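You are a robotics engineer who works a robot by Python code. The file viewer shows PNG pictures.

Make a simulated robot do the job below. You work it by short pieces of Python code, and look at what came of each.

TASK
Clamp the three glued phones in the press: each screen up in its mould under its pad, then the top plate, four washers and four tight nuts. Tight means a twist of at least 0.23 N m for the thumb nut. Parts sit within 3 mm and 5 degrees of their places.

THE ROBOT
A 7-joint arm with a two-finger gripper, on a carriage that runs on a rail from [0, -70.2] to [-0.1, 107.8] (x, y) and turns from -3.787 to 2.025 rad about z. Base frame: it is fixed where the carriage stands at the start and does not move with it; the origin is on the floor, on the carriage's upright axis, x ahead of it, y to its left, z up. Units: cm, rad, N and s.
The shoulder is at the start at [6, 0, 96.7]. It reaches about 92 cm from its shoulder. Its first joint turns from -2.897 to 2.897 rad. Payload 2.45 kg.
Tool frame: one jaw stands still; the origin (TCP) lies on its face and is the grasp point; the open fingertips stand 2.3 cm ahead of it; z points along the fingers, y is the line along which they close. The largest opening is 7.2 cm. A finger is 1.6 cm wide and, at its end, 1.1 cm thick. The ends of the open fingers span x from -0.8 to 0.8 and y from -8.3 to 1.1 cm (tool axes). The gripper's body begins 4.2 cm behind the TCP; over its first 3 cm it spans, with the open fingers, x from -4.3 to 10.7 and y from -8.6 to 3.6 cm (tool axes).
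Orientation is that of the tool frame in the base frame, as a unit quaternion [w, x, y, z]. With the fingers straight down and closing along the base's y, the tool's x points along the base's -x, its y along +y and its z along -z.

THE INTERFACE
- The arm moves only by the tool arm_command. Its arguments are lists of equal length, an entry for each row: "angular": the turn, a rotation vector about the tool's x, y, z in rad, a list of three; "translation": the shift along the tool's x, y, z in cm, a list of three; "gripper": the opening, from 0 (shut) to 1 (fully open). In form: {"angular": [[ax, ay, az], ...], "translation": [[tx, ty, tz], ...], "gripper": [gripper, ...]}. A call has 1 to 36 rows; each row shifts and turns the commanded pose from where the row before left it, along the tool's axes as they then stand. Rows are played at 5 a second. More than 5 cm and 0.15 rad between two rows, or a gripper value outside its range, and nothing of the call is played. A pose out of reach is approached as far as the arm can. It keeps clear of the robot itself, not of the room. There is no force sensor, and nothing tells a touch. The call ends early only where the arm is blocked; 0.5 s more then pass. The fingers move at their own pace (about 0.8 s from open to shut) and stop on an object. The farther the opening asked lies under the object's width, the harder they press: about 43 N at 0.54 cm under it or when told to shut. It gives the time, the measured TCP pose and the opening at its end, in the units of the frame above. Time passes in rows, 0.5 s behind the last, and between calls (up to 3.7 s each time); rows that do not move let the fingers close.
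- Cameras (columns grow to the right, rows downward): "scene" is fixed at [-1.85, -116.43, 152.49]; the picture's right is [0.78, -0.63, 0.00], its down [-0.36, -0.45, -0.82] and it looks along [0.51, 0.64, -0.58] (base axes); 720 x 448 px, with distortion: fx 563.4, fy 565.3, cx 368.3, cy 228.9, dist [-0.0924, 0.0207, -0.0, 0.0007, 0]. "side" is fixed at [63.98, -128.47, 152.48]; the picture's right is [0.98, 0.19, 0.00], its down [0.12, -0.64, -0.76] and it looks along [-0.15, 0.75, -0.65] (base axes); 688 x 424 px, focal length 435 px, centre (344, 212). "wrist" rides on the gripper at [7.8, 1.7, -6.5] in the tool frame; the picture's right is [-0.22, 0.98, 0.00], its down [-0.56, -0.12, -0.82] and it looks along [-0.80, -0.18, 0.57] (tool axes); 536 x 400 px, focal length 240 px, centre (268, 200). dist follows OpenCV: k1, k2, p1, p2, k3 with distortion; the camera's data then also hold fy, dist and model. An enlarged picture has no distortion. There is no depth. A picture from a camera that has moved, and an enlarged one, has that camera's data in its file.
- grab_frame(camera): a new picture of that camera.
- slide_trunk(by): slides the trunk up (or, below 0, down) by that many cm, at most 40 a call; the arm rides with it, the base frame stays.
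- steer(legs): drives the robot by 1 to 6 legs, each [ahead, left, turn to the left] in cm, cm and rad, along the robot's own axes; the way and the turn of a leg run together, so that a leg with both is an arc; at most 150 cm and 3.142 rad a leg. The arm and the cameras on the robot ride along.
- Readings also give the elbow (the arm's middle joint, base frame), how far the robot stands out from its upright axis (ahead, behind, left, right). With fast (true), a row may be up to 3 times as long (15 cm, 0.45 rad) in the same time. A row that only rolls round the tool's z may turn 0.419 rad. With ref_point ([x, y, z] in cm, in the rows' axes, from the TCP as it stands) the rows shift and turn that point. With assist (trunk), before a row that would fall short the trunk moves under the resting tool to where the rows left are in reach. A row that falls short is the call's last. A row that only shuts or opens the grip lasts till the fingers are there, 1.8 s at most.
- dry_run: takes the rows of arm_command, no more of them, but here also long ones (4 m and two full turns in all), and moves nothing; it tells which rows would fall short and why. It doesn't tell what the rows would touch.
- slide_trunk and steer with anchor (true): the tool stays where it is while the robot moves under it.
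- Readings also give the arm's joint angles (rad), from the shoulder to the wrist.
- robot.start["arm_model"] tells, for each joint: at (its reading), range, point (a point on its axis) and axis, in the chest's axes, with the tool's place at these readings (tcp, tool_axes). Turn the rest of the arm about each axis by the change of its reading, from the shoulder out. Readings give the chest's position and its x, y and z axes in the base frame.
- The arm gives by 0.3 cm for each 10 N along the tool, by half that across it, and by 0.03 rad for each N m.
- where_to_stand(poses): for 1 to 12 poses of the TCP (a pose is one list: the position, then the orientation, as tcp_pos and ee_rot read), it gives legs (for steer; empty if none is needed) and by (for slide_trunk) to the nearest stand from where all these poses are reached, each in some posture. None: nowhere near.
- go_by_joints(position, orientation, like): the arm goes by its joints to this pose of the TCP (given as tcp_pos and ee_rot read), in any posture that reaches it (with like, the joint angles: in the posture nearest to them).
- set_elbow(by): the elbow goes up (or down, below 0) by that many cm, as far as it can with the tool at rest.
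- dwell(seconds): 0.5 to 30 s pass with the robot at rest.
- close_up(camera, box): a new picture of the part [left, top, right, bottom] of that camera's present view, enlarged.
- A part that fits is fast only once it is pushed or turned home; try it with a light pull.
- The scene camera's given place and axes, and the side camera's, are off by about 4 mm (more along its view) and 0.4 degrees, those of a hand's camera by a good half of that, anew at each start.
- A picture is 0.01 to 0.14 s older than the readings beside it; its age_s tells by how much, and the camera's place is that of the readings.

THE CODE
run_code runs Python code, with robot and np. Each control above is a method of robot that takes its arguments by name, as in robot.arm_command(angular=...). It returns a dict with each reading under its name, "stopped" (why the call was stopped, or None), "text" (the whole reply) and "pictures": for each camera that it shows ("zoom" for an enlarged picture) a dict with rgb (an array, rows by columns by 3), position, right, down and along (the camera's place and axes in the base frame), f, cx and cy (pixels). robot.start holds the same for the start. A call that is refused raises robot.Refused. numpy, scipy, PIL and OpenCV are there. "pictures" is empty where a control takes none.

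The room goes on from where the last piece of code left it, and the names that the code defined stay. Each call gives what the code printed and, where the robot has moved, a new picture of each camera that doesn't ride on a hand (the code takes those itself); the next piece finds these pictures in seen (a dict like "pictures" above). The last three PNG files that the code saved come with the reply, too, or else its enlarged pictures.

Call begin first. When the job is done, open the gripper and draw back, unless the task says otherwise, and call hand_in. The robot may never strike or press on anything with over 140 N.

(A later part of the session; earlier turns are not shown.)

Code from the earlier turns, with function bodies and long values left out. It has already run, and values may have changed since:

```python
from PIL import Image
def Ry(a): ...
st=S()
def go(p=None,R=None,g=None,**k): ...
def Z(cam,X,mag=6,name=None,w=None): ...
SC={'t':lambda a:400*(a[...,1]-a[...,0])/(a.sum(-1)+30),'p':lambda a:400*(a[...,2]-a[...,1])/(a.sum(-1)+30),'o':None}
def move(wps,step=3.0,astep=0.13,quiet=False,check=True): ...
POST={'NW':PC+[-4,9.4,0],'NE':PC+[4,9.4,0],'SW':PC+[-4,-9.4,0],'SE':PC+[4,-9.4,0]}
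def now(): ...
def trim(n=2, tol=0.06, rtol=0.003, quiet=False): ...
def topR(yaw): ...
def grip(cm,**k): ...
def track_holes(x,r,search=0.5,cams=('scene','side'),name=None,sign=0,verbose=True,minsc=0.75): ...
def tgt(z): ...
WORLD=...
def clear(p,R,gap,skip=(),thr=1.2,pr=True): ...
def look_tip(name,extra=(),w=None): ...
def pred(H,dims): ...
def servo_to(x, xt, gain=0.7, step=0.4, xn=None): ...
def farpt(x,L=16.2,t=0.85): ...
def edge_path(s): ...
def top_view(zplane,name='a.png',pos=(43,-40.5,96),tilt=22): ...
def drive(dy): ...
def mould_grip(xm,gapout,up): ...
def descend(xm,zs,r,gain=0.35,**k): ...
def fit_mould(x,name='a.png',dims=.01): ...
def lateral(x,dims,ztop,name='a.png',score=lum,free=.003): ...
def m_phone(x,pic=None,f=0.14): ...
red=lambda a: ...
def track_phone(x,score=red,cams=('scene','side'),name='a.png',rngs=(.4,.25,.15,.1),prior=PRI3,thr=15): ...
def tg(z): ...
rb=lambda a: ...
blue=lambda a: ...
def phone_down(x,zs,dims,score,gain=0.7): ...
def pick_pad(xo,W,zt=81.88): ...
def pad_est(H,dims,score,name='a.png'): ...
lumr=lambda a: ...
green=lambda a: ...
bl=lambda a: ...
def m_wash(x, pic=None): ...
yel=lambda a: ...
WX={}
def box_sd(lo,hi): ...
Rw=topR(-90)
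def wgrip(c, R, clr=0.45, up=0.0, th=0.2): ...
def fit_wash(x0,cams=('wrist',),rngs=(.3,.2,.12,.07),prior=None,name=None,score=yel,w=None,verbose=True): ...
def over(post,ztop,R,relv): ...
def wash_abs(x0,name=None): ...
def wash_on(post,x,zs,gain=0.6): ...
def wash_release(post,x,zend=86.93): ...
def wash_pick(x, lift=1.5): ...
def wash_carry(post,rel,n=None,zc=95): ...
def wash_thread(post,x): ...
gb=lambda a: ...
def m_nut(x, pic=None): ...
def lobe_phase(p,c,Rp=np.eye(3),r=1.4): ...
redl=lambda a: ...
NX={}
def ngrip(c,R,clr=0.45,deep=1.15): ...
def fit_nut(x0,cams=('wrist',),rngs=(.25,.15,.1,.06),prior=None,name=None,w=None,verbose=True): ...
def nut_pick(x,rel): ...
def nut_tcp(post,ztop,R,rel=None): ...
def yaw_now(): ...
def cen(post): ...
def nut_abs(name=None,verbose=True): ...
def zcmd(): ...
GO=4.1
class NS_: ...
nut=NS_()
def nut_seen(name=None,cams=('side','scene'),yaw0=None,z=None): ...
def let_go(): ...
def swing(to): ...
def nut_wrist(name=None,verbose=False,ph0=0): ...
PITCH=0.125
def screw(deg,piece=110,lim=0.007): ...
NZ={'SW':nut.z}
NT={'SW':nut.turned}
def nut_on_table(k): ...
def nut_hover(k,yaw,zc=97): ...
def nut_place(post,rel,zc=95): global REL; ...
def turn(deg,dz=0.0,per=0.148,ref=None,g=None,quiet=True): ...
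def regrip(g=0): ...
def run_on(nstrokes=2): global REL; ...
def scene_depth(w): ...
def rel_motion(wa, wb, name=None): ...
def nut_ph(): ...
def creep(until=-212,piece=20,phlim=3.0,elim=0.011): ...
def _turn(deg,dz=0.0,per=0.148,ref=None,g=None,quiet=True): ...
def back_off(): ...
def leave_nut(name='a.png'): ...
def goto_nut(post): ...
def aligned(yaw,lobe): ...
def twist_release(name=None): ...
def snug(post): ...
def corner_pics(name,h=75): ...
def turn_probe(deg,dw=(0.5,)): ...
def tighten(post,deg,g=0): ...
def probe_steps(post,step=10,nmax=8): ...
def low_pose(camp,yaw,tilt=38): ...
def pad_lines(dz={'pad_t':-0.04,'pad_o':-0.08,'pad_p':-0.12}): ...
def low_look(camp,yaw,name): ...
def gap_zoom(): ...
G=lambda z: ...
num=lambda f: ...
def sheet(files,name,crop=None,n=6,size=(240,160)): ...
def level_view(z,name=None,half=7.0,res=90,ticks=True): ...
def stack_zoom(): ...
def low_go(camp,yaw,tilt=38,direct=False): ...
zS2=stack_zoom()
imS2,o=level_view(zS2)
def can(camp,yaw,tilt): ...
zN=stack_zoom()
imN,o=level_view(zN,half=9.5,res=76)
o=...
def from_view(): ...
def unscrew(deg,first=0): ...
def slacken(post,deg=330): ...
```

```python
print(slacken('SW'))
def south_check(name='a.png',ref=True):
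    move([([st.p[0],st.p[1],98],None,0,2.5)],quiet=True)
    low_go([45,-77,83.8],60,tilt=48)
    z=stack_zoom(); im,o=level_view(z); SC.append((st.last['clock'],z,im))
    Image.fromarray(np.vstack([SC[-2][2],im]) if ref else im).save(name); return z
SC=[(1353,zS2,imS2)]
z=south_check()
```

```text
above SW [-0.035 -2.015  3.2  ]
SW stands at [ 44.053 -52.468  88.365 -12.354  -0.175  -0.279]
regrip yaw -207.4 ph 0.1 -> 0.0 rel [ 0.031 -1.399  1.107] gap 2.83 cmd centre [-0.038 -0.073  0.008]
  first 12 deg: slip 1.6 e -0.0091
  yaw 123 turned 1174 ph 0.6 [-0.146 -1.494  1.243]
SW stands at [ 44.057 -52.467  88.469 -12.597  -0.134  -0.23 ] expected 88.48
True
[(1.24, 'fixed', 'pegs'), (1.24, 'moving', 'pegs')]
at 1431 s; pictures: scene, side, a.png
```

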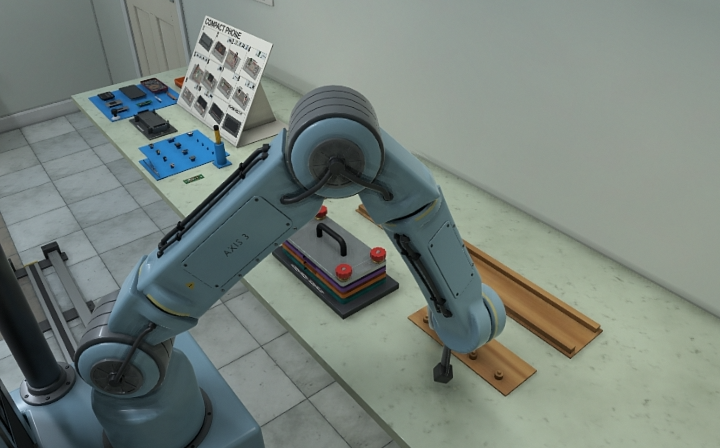

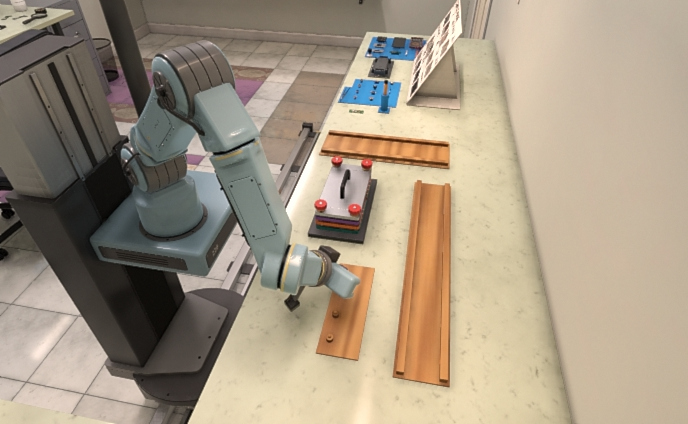

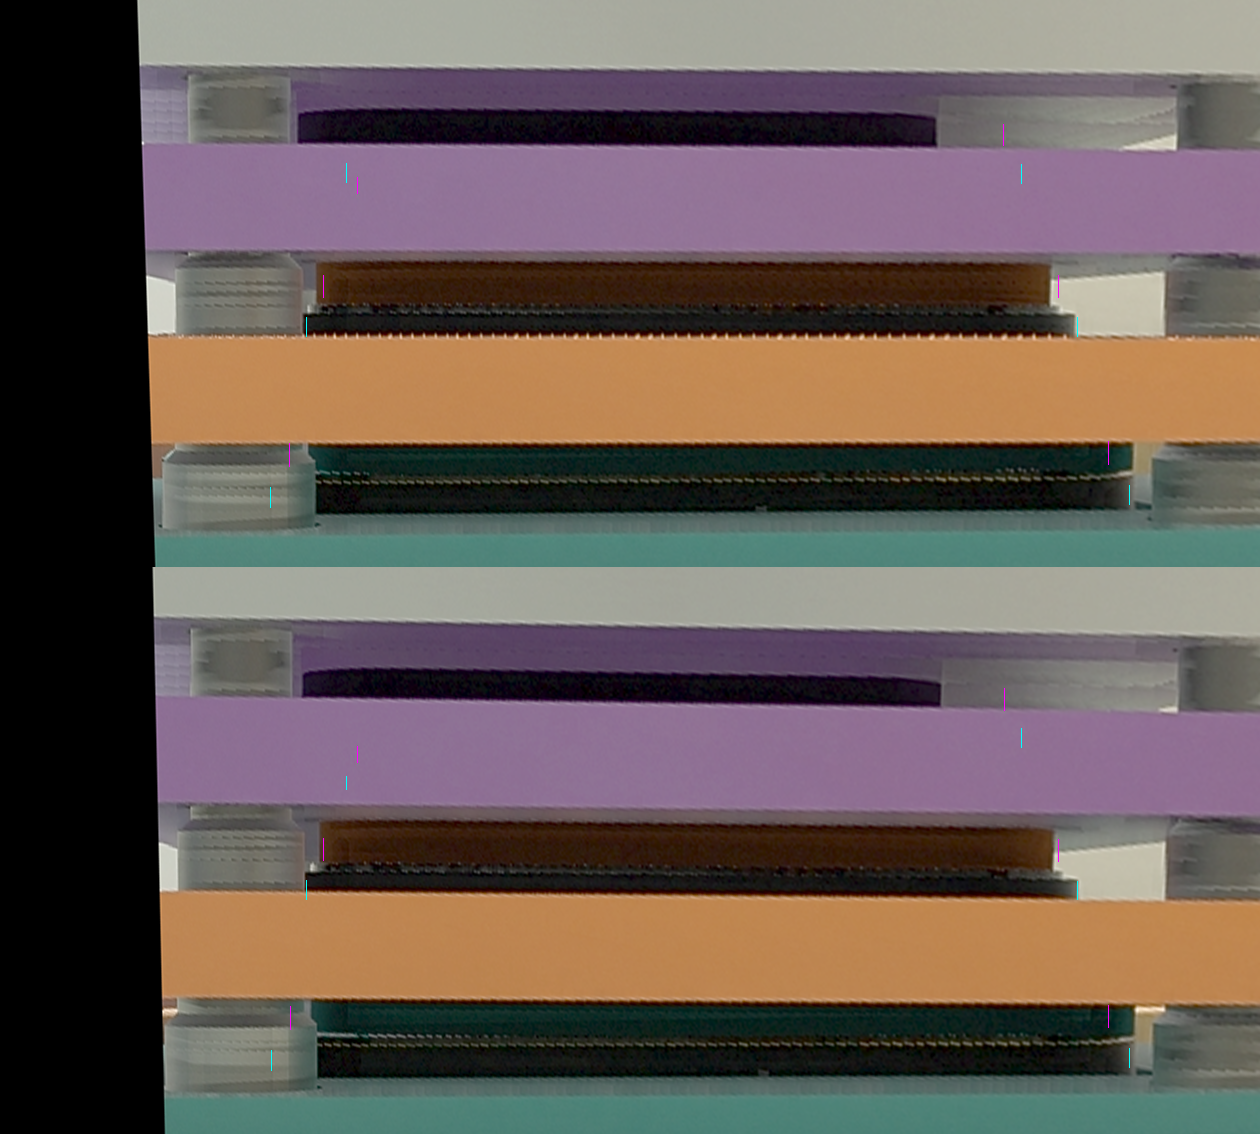

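```python
from_view()
print(slacken('SE')); print(slacken('NW'))
z=south_check()
```

```text
above SE [-0.023 -2.171  3.126]
SE stands at [ 52.055 -52.505  88.373  -4.331  -0.304   0.014]
regrip yaw -199.3 ph 1.0 -> 1.2 rel [-0.184 -1.458  1.235] gap 2.83 cmd centre [-0.113  0.033 -0.045]
  first 12 deg: slip -0.9 e -0.0074
  yaw 131 turned 1163 ph 1.0 [-0.251 -1.465  1.291]
SE stands at [ 52.06  -52.51   88.479  -3.855  -0.294  -0.053] expected 88.487
True
above NW [ 0.057 -1.989  3.065]
NW stands at [ 44.034 -33.648  88.328 -14.789  -0.165   0.088]
regrip yaw -209.8 ph -0.1 -> -0.2 rel [-0.007 -1.414  1.19 ] gap 2.85 cmd centre [-0.036  0.017  0.009]
  first 12 deg: slip -0.2 e -0.0047
  yaw 120 turned 1145 ph -0.3 [ 0.039 -1.398  1.146]
NW stands at [ 44.04  -33.632  88.43  -14.548  -0.19    0.097] expected 88.443
True
[(1.24, 'fixed', 'pegs'), (1.24, 'moving', 'pegs')]
at 1500 s; pictures: scene, side, a.png
```

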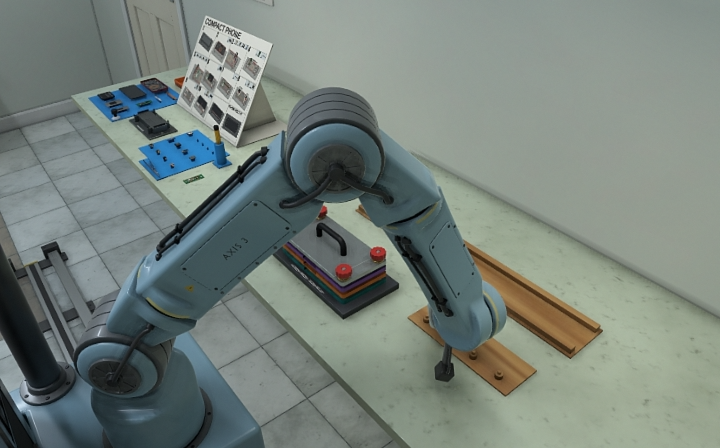

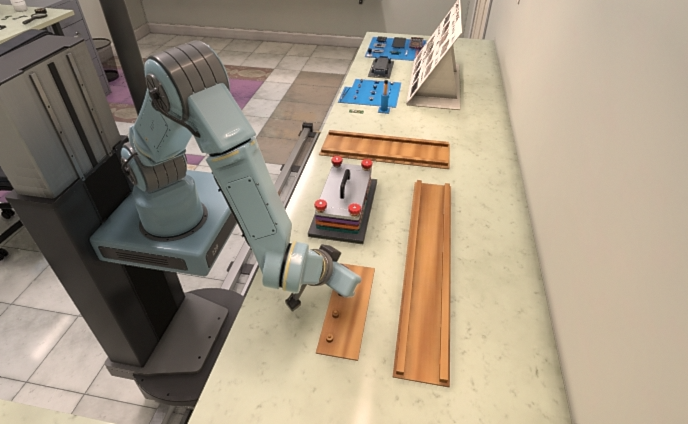

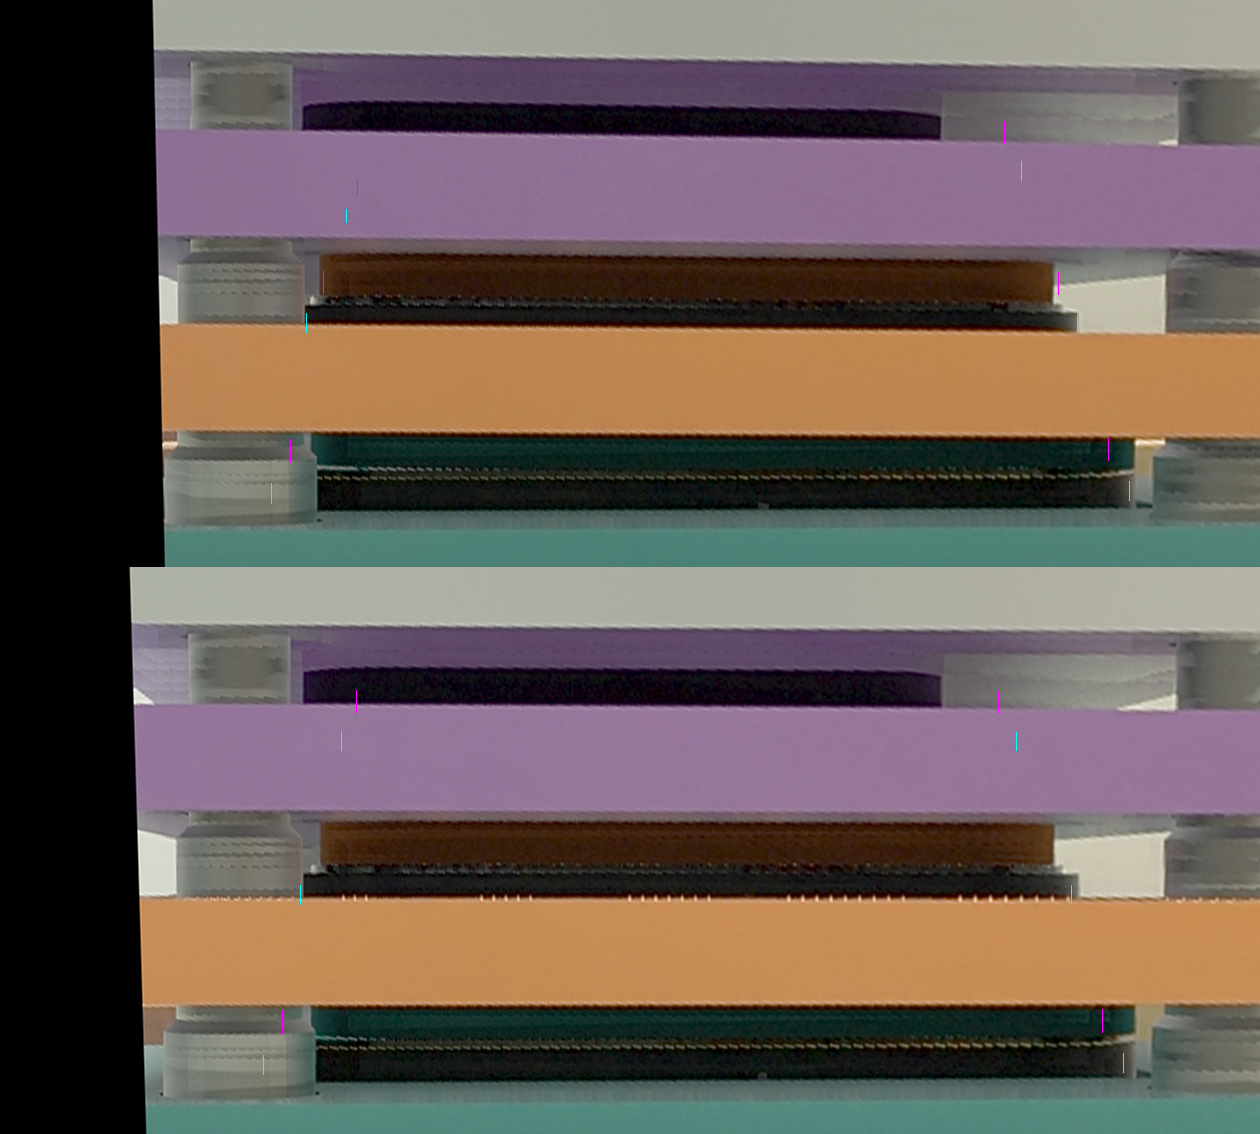

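```python
def take_off(post):
    goto_nut(post); y0=aligned(-200,nut.lobe)
    while True:
        swing(y0); regrip(0); y0=st.yaw
        if nut.turned<=240: break
        unscrew(330); grip(GO,quiet=True); back_off()
    left=nut.turned; unscrew(left+90); nut.z-=PITCH*90/360
    c0,_=cen(post); z0=zcmd()
    for dz in(0.3,0.3,0.4):
        go(st.p+[0,0,dz],step=0.15,quiet=True); c,_=cen(post); lag=(zcmd()-z0)-(c[2]-c0[2]); print('  pull',round(zcmd()-z0,2),'lag',round(lag,2))
        if lag>0.27: go(st.p-[0,0,zcmd()-z0],step=0.2,quiet=True); raise RuntimeError('nut holds')
    go(st.p+[0,0,1.2],step=0.3,quiet=True); go([st.p[0],st.p[1],95],step=1.5,quiet=True)
    ph,rel,e=nut_ph(); print('off',post,rel,ph,'yaw',st.yaw); return rel
from_view()
rel=take_off('NE')
Z('side',[52,-33.6,89],4,'b.png');
```

```text
above NE [-0.213 -2.051  3.262]
NE stands at [ 52.047 -33.704  88.446  13.417  -0.13   -0.07 ]
regrip yaw -211.6 ph 0.6 -> 0.7 rel [ 0.076 -1.394  1.272] gap 2.83 cmd centre [-0.123 -0.097 -0.087]
  yaw 118 turned 875 ph -0.8 [ 0.119 -1.378  1.217]
regrip yaw -211.6 ph -0.3 -> 0.2 rel [ 0.055 -1.36   1.114] gap 2.85 cmd centre [0.016 0.106 0.016]
  yaw 118 turned 545 ph -0.2 [ 0.023 -1.38   1.159]
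regrip yaw -211.6 ph -0.6 -> -0.2 rel [ 0.016 -1.41   1.197] gap 2.81 cmd centre [-0.031 -0.072 -0.046]
  yaw 118 turned 215 ph -0.7 [ 0.055 -1.389  1.154]
regrip yaw -211.6 ph -0.7 -> -0.7 rel [ 0.094 -1.378  1.136] gap 2.82 cmd centre [ 0.093 -0.097  0.045]
  yaw 93 turned -90 ph -1.0 [ 0.088 -1.378  1.146]
  pull 0.3 lag -0.08
  pull 0.6 lag -0.1
  pull 1.0 lag -0.06
off NE [ 0.091 -1.376  1.139] -1.090912618525465 yaw 93.41727521524669
at 1593 s; pictures: scene, side, b.png
```

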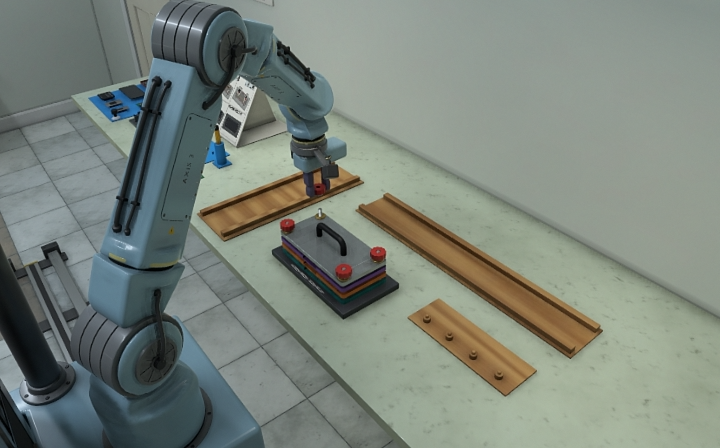

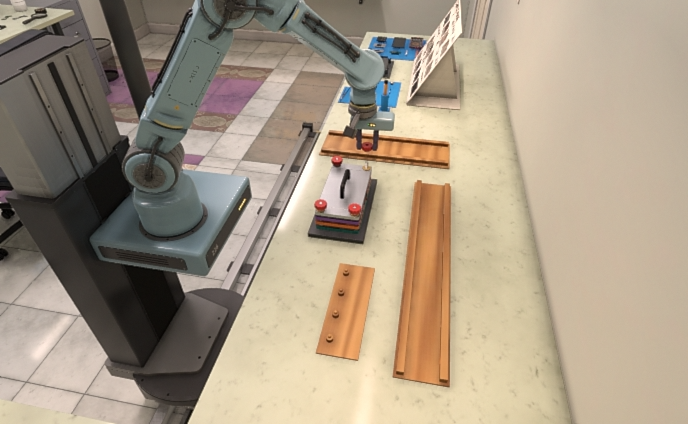

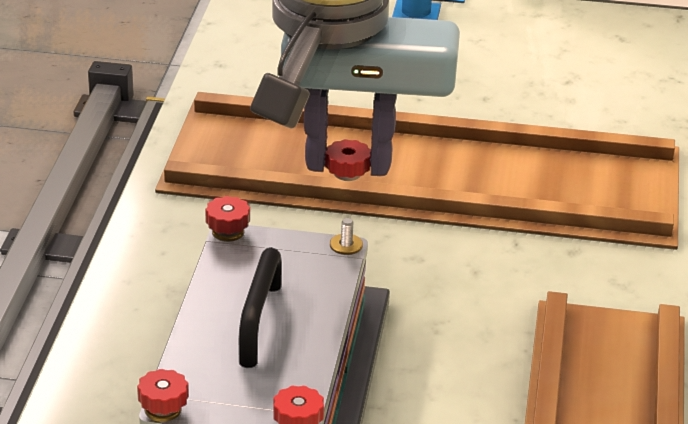

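```python
def park_nut(k,xy,rel):
    R=topR(90); p=np.array([xy[0],xy[1],81.57])-R@rel; cl=clear(p,R,3.9,skip=('table','floor'),thr=1.2); assert not cl or cl[0][0]>0.7
    move([([p[0],p[1],95],R,None,2.5),(p+[0,0,1.0],None,None,2.0)],quiet=True); st.yaw=90.; trim(quiet=True)
    go(p+[0,0,-0.05],step=0.25,quiet=True); grip(3.9,quiet=True)
    p1=st.p+st.R@np.array([0,0.45,0]); move([(p1,None,None,0.3),(p1+[0,0,3],None,None,1.0),([p1[0],p1[1],95],None,None,2.5)],quiet=True)
    NX[k]=np.array([xy[0],xy[1],81.57,0,0,0]); NX[k]=nut_on_table(k)
    WORLD[k]=box_sd([xy[0]-1.5,xy[1]-1.5,80],[xy[0]+1.5,xy[1]+1.5,81.6])
WORLD.pop('nNE')
park_nut('n1',(60.5,-40),rel)
rel=take_off('NW'); WORLD.pop('nNW')
park_nut('n2',(60.5,-45),rel)
```

```text
[]
n1 [ 60.49  -39.889  81.603] [0.003, 0.003] 13.3 moved [-0.01   0.111  0.033]
above NW [-0.013 -1.949  3.14 ]
NW stands at [ 44.047 -33.671  88.455 -14.735  -0.192   0.062]
regrip yaw -209.7 ph -1.1 -> -0.8 rel [ 0.089 -1.367  1.089] gap 2.84 cmd centre [-0.    -0.012 -0.048]
  yaw 120 turned 815 ph -0.9 [ 0.001 -1.427  1.19 ]
regrip yaw -209.7 ph -0.8 -> -0.4 rel [-0.077 -1.416  1.239] gap 2.84 cmd centre [ 0.064 -0.028 -0.097]
  yaw 120 turned 485 ph -0.4 [ 0.002 -1.384  1.16 ]
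regrip yaw -209.7 ph -0.7 -> -0.4 rel [ 0.021 -1.392  1.237] gap 2.84 cmd centre [-0.004 -0.03  -0.122]
  yaw 120 turned 155 ph -0.6 [ 0.052 -1.377  1.209]
regrip yaw -209.7 ph -0.5 -> -0.5 rel [-0.038 -1.378  1.226] gap 2.84 cmd centre [-0.073 -0.112  0.009]
  yaw 35 turned -90 ph -1.1 [-0.043 -1.386  1.242]
  pull 0.3 lag 0.03
  pull 0.6 lag -0.02
  pull 1.0 lag -0.01
off NW [-0.044 -1.383  1.242] -0.9508074189854909 yaw 35.265091245647994
[]
n2 [ 60.569 -44.999  81.587] [0.005, 0.005] 13.9 moved [0.069 0.001 0.017]
at 1698 s; pictures: scene, side, 4756_zoom.png, 4770_zoom.png, 4771_zoom.png
```

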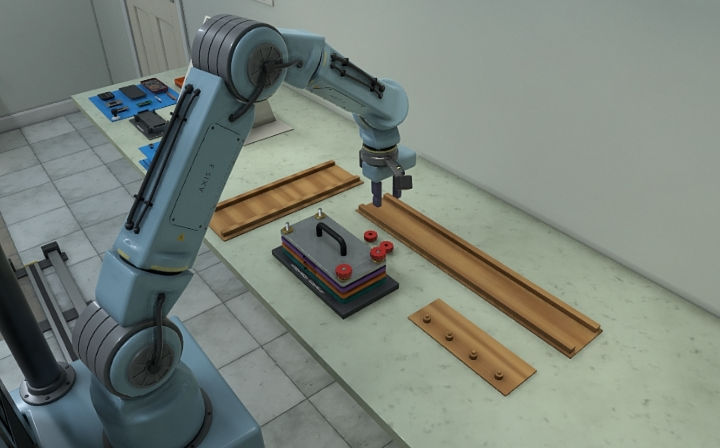

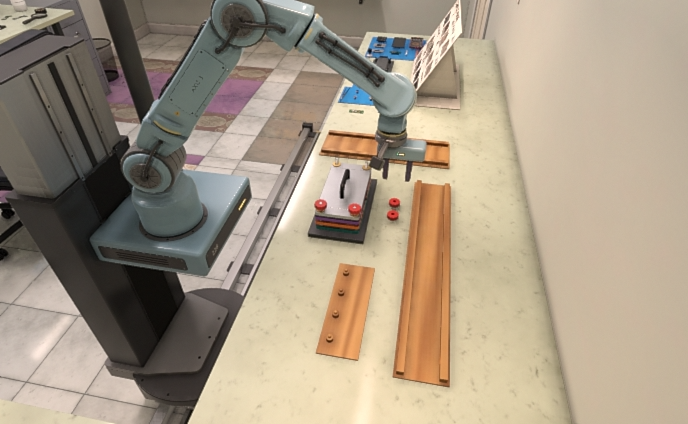

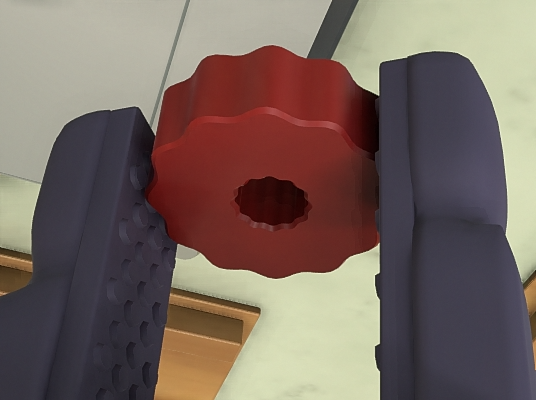

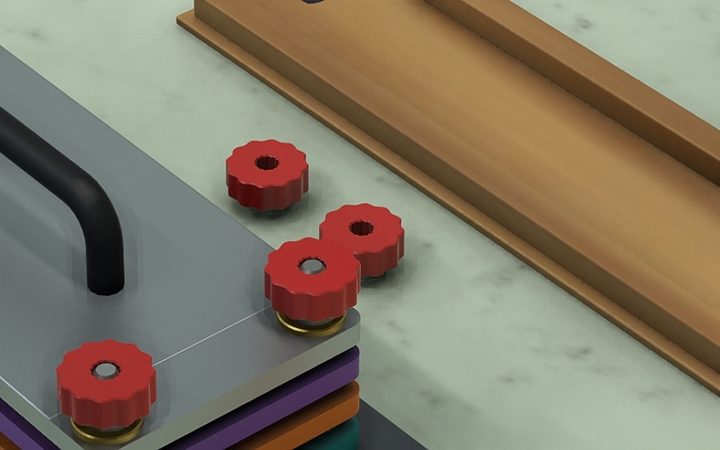

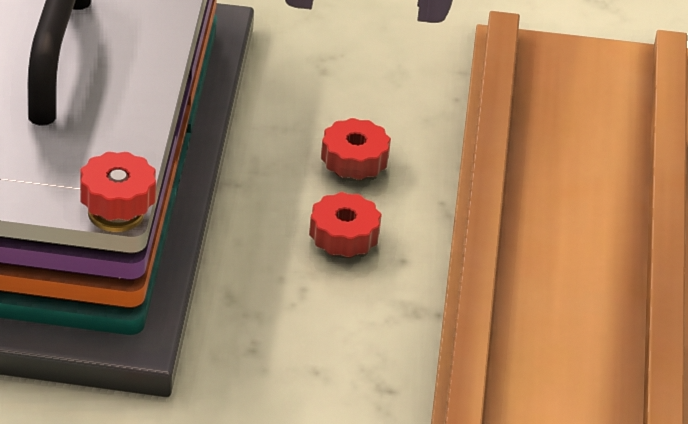

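```python
def mid_turn(target,yaw,zc=95):
    # go half way (place and heading) first when the heading changes by nearly half a turn
    if abs(yaw-st.yaw)>150:
        move([([st.p[0],st.p[1],max(zc,st.p[2])],None,None,2.0),([(st.p[0]+target[0])/2,(st.p[1]+target[1])/2,zc],topR((yaw+st.yaw)/2),None,2.5)],quiet=True); st.yaw=(yaw+st.yaw)/2
_goto=goto_nut
def goto_nut(post): mid_turn(POST[post],-90); _goto(post)
rel=take_off('SE'); WORLD.pop('nSE')
park_nut('n3',(60.5,-50.5),rel)
rel=take_off('SW'); WORLD.pop('nSW')
park_nut('n4',(60.5,-56),rel)
z=south_check()
```

```text
above SE [-0.15  -2.016  3.342]
SE stands at [ 52.065 -52.511  88.482  -4.272  -0.281  -0.143]
regrip yaw -199.3 ph 0.9 -> -0.2 rel [ 0.024 -1.446  1.183] gap 2.86 cmd centre [ 0.002 -0.014 -0.045]
  yaw 131 turned 833 ph 0.4 [-0.097 -1.462  1.295]
regrip yaw -199.3 ph -0.4 -> 0.2 rel [ 0.006 -1.439  1.205] gap 2.82 cmd centre [ 0.07  -0.115  0.032]
  yaw 131 turned 503 ph -0.7 [-0.094 -1.459  1.29 ]
regrip yaw -199.3 ph -0.6 -> -0.0 rel [ 0.061 -1.441  1.238] gap 2.85 cmd centre [-0.054  0.05   0.002]
  yaw 131 turned 173 ph -0.5 [-0.029 -1.452  1.303]
regrip yaw -199.3 ph -0.4 -> -0.1 rel [-0.126 -1.469  1.242] gap 2.81 cmd centre [-0.07  -0.096 -0.067]
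  yaw 64 turned -90 ph -0.7 [ 0.04  -1.4    1.134]
  pull 0.3 lag 0.0
  pull 0.6 lag -0.04
  pull 1.0 lag 0.06
off SE [ 0.059 -1.389  1.115] -0.9198277199858467 yaw 63.72810149777726
[]
n3 [ 60.692 -50.552  81.605] [0.009, 0.009] 14.5 moved [ 0.192 -0.052  0.035]
above SW [-0.095 -2.005  3.19 ]
SW stands at [ 44.055 -52.473  88.475 -11.695  -0.121  -0.235]
regrip yaw -206.7 ph 0.1 -> 0.1 rel [-0.014 -1.427  1.178] gap 2.86 cmd centre [-0.068 -0.056 -0.001]
  yaw 123 turned 844 ph 0.1 [-0.146 -1.483  1.261]
regrip yaw -206.7 ph -1.3 -> -1.3 rel [ 0.059 -1.398  1.092] gap 2.86 cmd centre [ 0.001 -0.036 -0.023]
  yaw 123 turned 514 ph -0.5 [-0.133 -1.479  1.233]
regrip yaw -206.7 ph -1.3 -> -0.8 rel [ 0.084 -1.38   1.105] gap 2.85 cmd centre [-0.045 -0.04   0.095]
  yaw 123 turned 184 ph -0.4 [-0.131 -1.468  1.268]
regrip yaw -206.7 ph -1.2 -> -1.2 rel [ 0.076 -1.406  1.151] gap 2.84 cmd centre [ 0.017 -0.158 -0.042]
  yaw 67 turned -90 ph -1.8 [ 0.104 -1.384  1.116]
  pull 0.3 lag -0.02
  pull 0.6 lag 0.07
  pull 1.0 lag 0.08
off SW [ 0.085 -1.379  1.132] -1.8584883855410794 yaw 67.30500214827475
[]
n4 [ 60.69  -56.135  81.591] [0.007, 0.007] 12.8 moved [ 0.19  -0.135  0.021]
[(1.24, 'fixed', 'pegs'), (1.24, 'moving', 'pegs')]
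at 1899 s; pictures: scene, side, a.png
```

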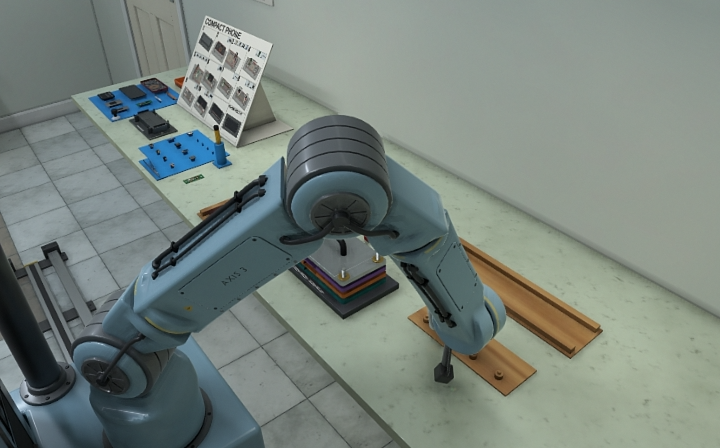

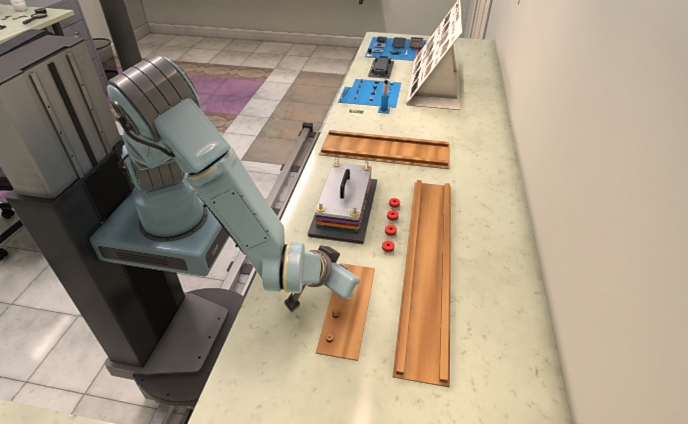

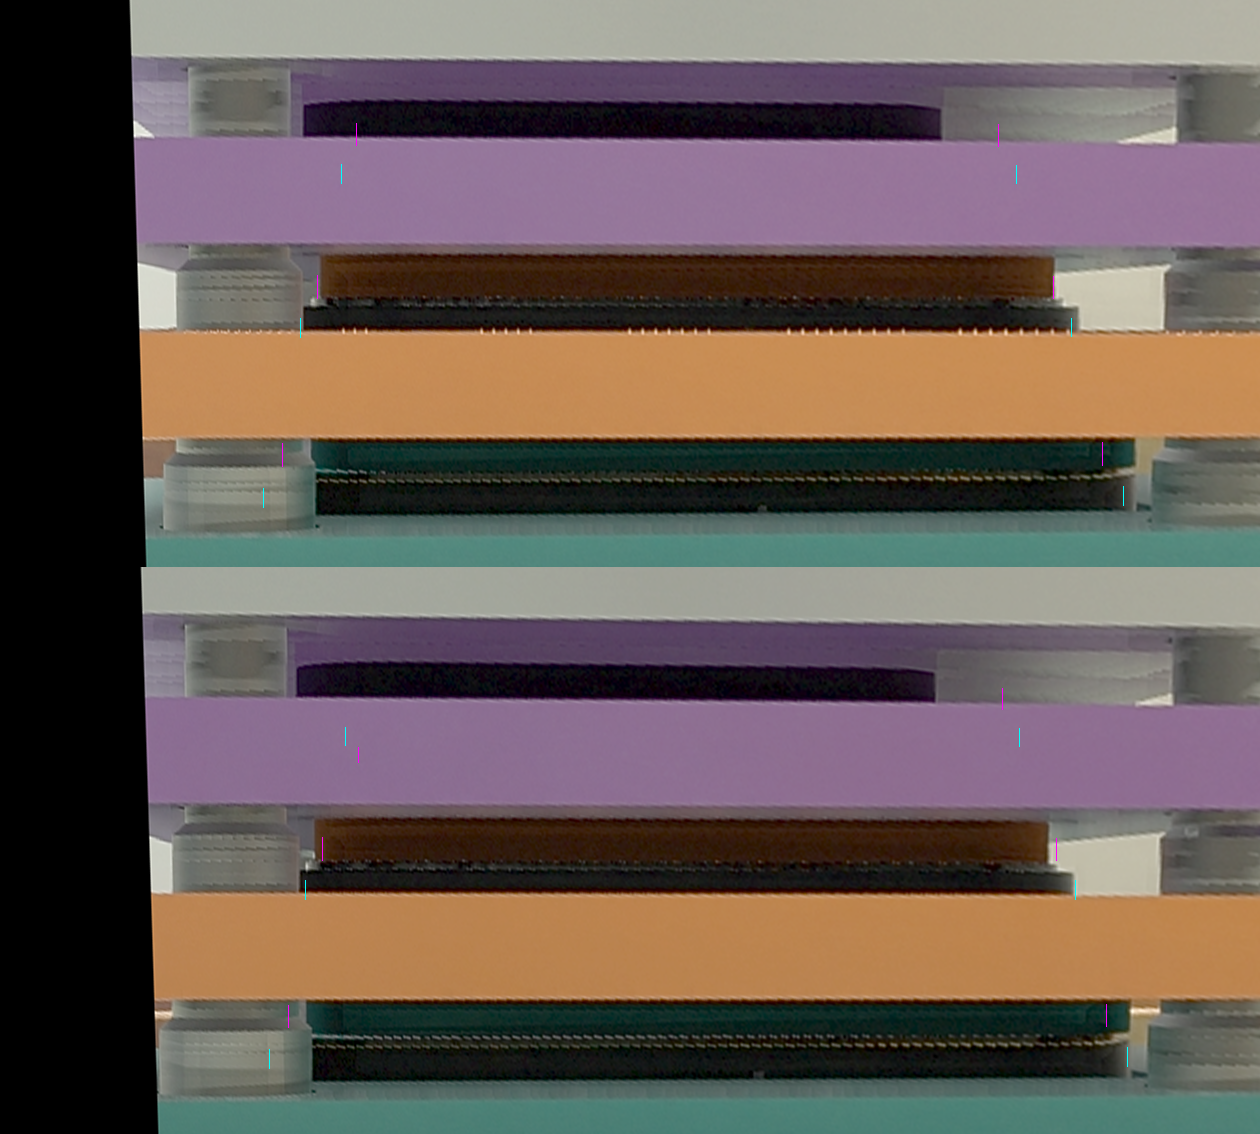

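```python
WZ=dict(NW=86.82,NE=86.77,SW=86.897,SE=86.85); PZ=[1,1,.03,.001,1,1,.003,.01,.003]
def wash_grab(x,R,lift):
    # x: washer measured by the fixed cameras (level); heights are taken from the readings, only x and y from the wrist picture
    pw=np.array(x[:3])-R@np.array([0,-1.5,2.13]); x=np.array(list(x[:3])+[0,0,0])
    move([([st.p[0],st.p[1],max(st.p[2],95)],None,None,2.5),([pw[0],pw[1],95],R,3.2/7.2,2.5),(pw+[0,0,2.6],None,None,2.0)],quiet=True); trim(quiet=True)
    go(pw+[0,0,0.45],step=0.6,quiet=True); trim(1,quiet=True)
    _,rel,n=fit_wash(x,prior=PZ,verbose=False,rngs=(.25,.15,.1,.07)); print('  low',rel)
    d=rel-[0,-1.13,2.09]; assert abs(d[0])<0.3 and -0.65<d[1]<-0.1 and 0.25<d[2]<0.75
    p1=st.p+R@[d[0],d[1],0]; move([(p1,None,None,0.3),(p1+R@[0,0,d[2]],None,None,0.15)],quiet=True)
    _,rel,n=fit_wash(x,prior=PZ,verbose=False,rngs=(.25,.15,.1,.07)); print('  down',rel,'tcp z',now()[0][2]-x[2])
    if rel[2]>2.22: go(st.p+R@[0,0,min(rel[2]-2.1,0.2)],step=0.15,quiet=True)
    grip(2.45,quiet=True); grip(1.85,quiet=True)
    go(st.p+[0,0,lift],step=0.25,quiet=True)
    pt,Rt=now(); xx,rel,n=fit_wash(np.concatenate([pt+Rt@[0,-1.0,2.13],[0,0,0]]),name='a.png',verbose=False); print('  lifted',rel,n,'gap',st.last['finger_gap']); return rel,n
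def wash_lay(k,xy,rel):
    p=np.array([xy[0],xy[1],80.19])-Rw@np.array([rel[0],-1.0,2.13]); cl=clear(p,Rw,3.2,skip=('table','floor'),thr=1.2,pr=False); assert not cl or cl[0][0]>0.7,cl
    move([([st.p[0],st.p[1],95],None,None,2.0),([p[0],p[1],95],Rw,None,2.5),(p+[0,0,1.0],None,None,2.0)],quiet=True); trim(quiet=True)
    go(p+[0,0,0.03],step=0.25,quiet=True); grip(3.2,quiet=True)
    p1=st.p+st.R@np.array([0,0.4,0]); move([(p1,None,None,0.3),(p1+[0,0,3],None,None,1.0),([p1[0],p1[1],95],None,None,2.5)],quiet=True)
    WX[k],_,_=fit_wash(np.array([xy[0],xy[1],80.19,0,0,0]),cams=('side','scene'),name='b.png',verbose=False); print(k,WX[k][:6])
from_view(); go(None,Rw,quiet=True); st.yaw=-90.
x=wash_abs(np.array([*POST['NW'][:2],WZ['NW'],0,0,0])); print(x[:6])
rel,n=wash_grab(x,Rw,2.6)
look_tip('c.png');
```

```text
[ 44.028 -33.624  86.838  -0.     -0.862  -0.095]
  low [-0.088 -1.432  2.491]
  down [-0.064 -1.131  2.118] tcp z 2.1196971017135837
  lifted [-0.134 -1.015  2.167] [ 0.01  0.   -1.  ] gap 2.1
at 1916 s; pictures: scene, side, a.png, c.png
```

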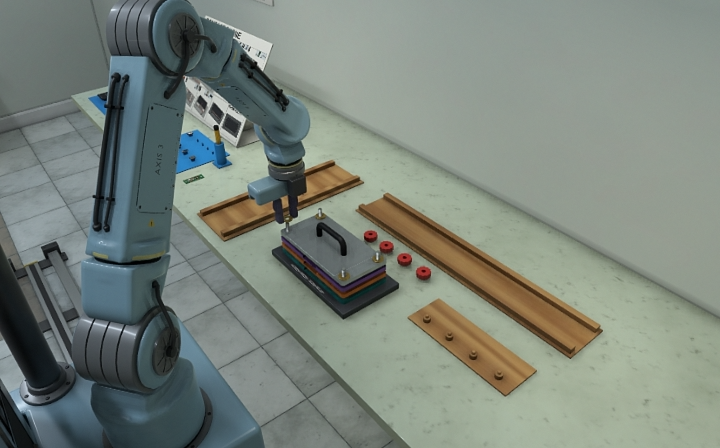

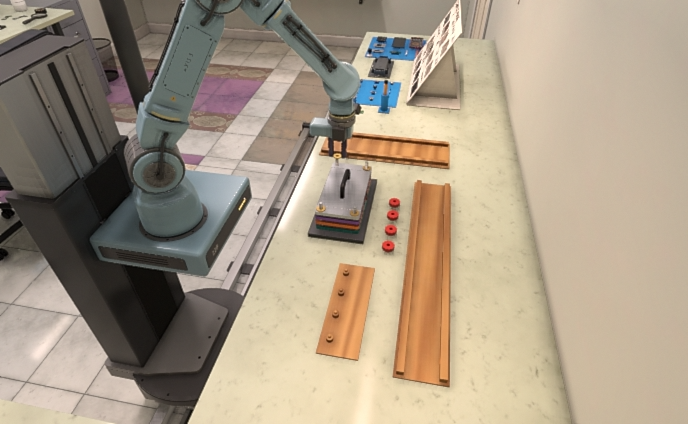

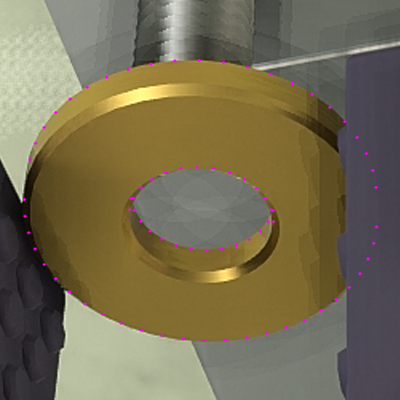

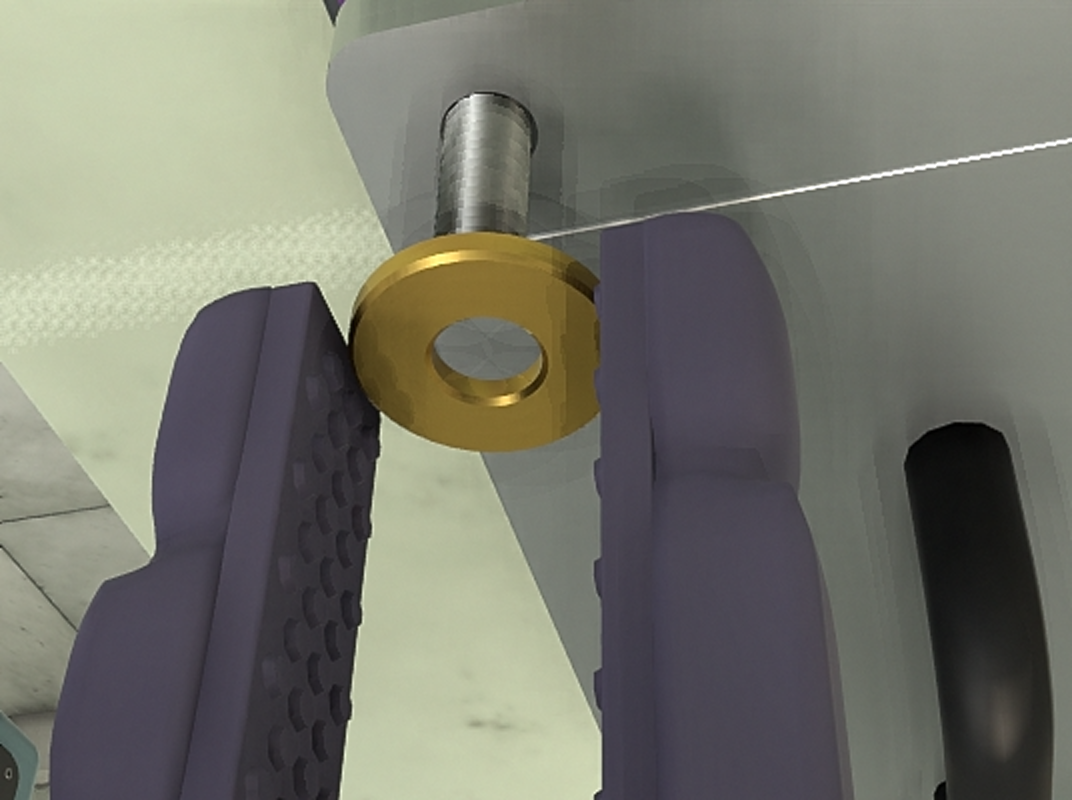

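```python
wash_lay('w1',(36.4,-35),rel)
for k,post,y in(('w2','NE',-39.5),('w3','SW',-44),('w4','SE',-48.5)):
    x=wash_abs(np.array([*POST[post][:2],WZ[post],0,0,0])); print(post,x[:6])
    rel,n=wash_grab(x,Rw,2.6); assert st.last['finger_gap']>2.0 and abs(n[2])>0.99 and abs(rel[2]-2.13)<0.2
    wash_lay(k,(36.4,y),rel)
```

```text
w1 [ 36.206 -35.011  80.181  -0.     -0.658  -0.277]
NE [ 52.085 -33.649  86.768   0.     -1.13    0.18 ]
  low [-0.035 -1.454  2.545]
  down [-0.07  -1.221  2.275] tcp z 2.2851883272653026
  lifted [ 0.027 -0.991  2.191] [ 0.013  0.017 -1.   ] gap 2.03
w2 [ 36.288 -39.467  80.179  -0.     -0.832  -0.138]
SW [ 44.087 -52.473  87.074  -0.     -0.864   0.376]
  low [-0.117 -1.412  2.552]
  down [ 0.04  -1.145  2.147] tcp z 2.1508236501760365
  lifted [-0.    -1.015  2.26 ] [ 0.016 -0.005 -1.   ] gap 2.08
w3 [ 36.338 -43.889  80.172  -0.     -0.499  -0.004]
SE [ 52.013 -52.496  86.858   0.     -0.593   0.141]
  low [-0.066 -1.492  2.673]
  down [-0.007 -1.173  2.137] tcp z 2.1312150214294974
  lifted [ 0.042 -1.018  2.193] [ 0.008  0.    -1.   ] gap 2.1
w4 [ 36.29  -48.447  80.178  -0.     -0.768  -0.039]
at 1981 s; pictures: scene, side, a.png, b.png
```

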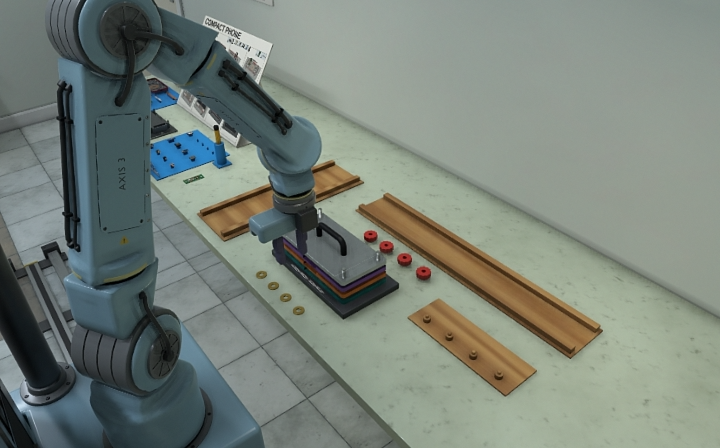

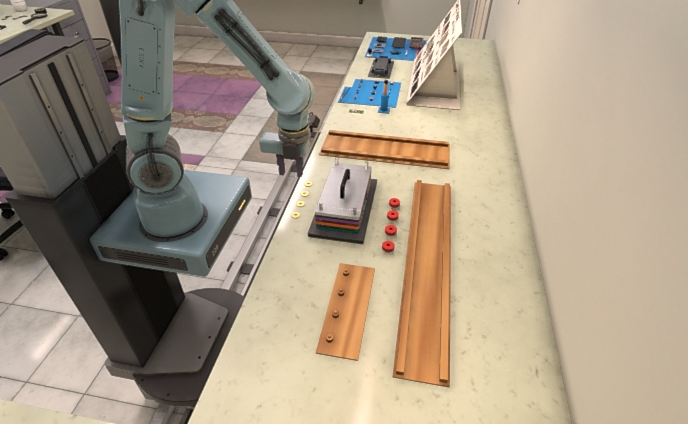

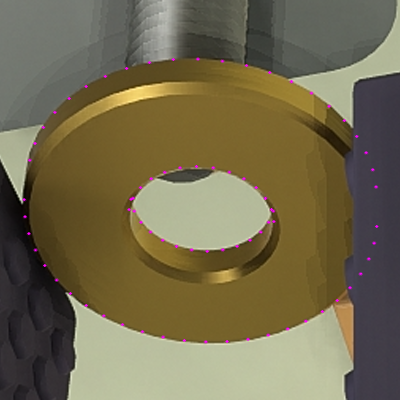

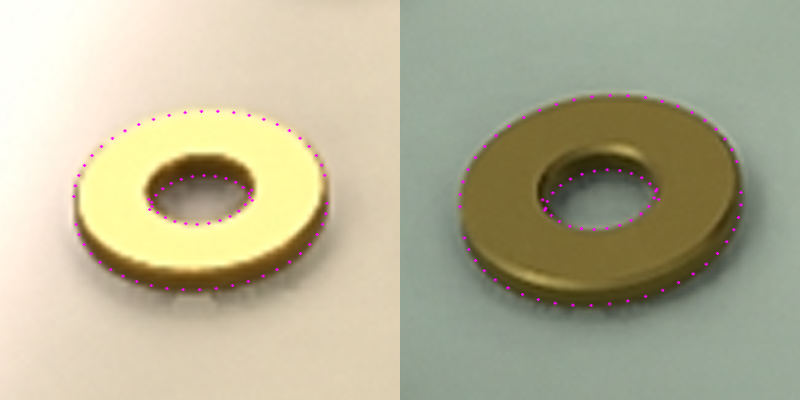

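```python
z=south_check()
```

```text
[(1.24, 'fixed', 'pegs'), (1.24, 'moving', 'pegs')]
at 1988 s; pictures: scene, side, a.png
```

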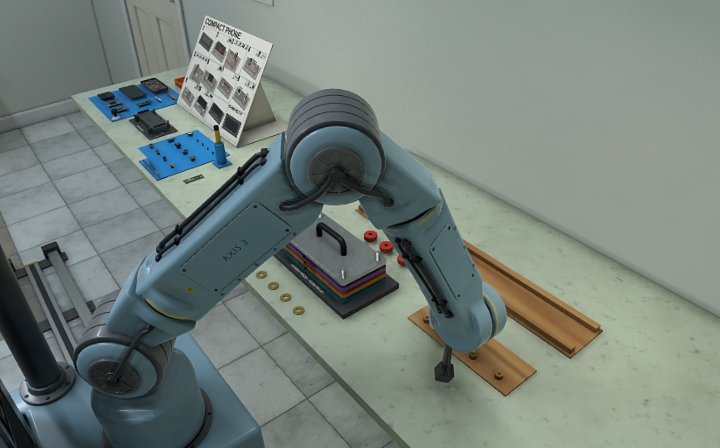

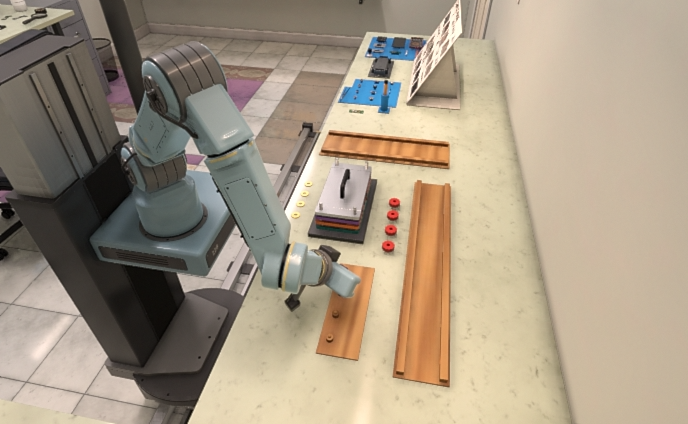

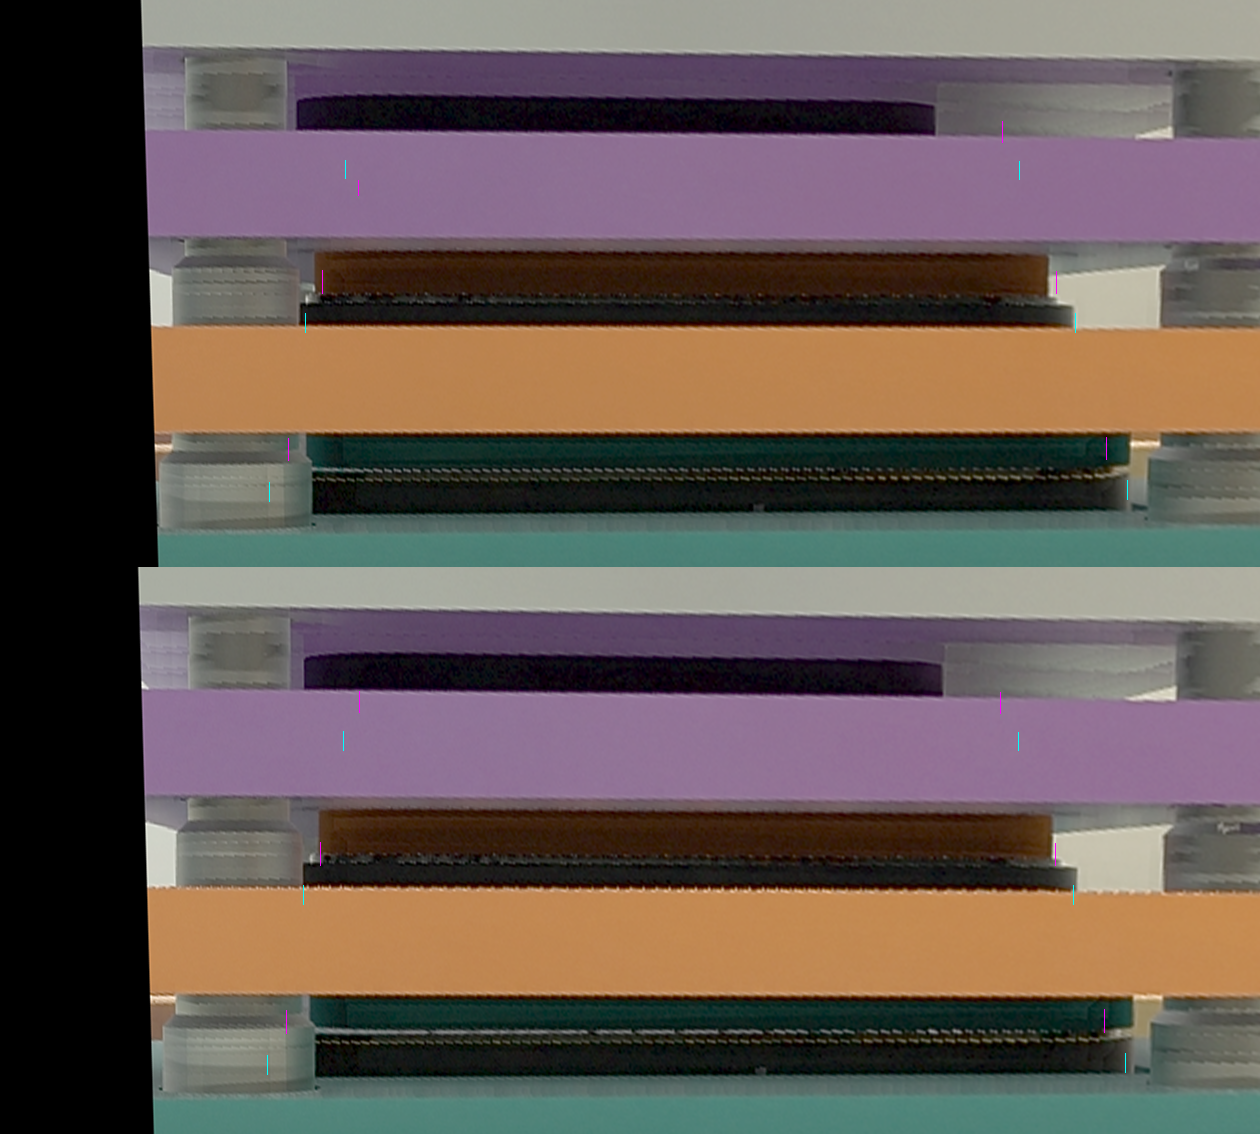

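```python
from_view(); pH=np.array([48.055+0.58,-43.03,90.45])
go(pH+[0.5,0,3.5],Rw,g=2.7/7.2,step=2.0,quiet=True); st.yaw=-90.; trim()
go(pH+[0.5,0,0],step=0.8,quiet=True); trim()
go(pH+[0.03,0,0],step=0.3); grip(0)
c0=now()[0]; z0=st.p[2]
for dz in(0.4,0.8,1.3,1.8,2.4,3.2):
    go([st.p[0],st.p[1],z0+dz],step=0.25,quiet=True); lag=dz-(now()[0][2]-c0[2]); print(dz,round(lag,2))
    if lag>0.45: raise RuntimeError('plate binds')
x=track_holes(tgt(86.6+3.2),0.43,name='a.png')
Z('scene',[48,-43,88],3.5,'b.png');
```

```text
trim 1 err [ 0.043 -0.123  0.022] rot [-0.004  0.002  0.003]
trim 1 err [-0.065 -0.052 -0.029] rot [ 0.003 -0.002  0.003]
t=1999 tcp [ 48.77 -43.08  90.4 ] err [ 0.105 -0.05  -0.05 ] rot err [ 0.004 -0.001  0.003] gap 2.69 q [-0.66  0.5  -0.51  2.02  0.16  0.83  1.26] stop None
t=2000 tcp [ 48.65 -43.07  90.32] err [-0.015 -0.04  -0.13 ] rot err [-0.001  0.004  0.003] gap 1.13 q [-0.67  0.5  -0.52  2.02  0.15  0.83  1.27] stop None
0.4 0.06
0.8 0.06
1.3 0.14
1.8 0.23
2.4 0.14
3.2 0.01
holes [ 48.151 -43.153  89.654   0.152  -0.38    1.742] n [(0, 'sc'), (1, 'si'), (2, 'sc'), (2, 'si'), (3, 'sc'), (3, 'si')] max res 0.005
at 2005 s; pictures: scene, side, a.png, b.png
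```

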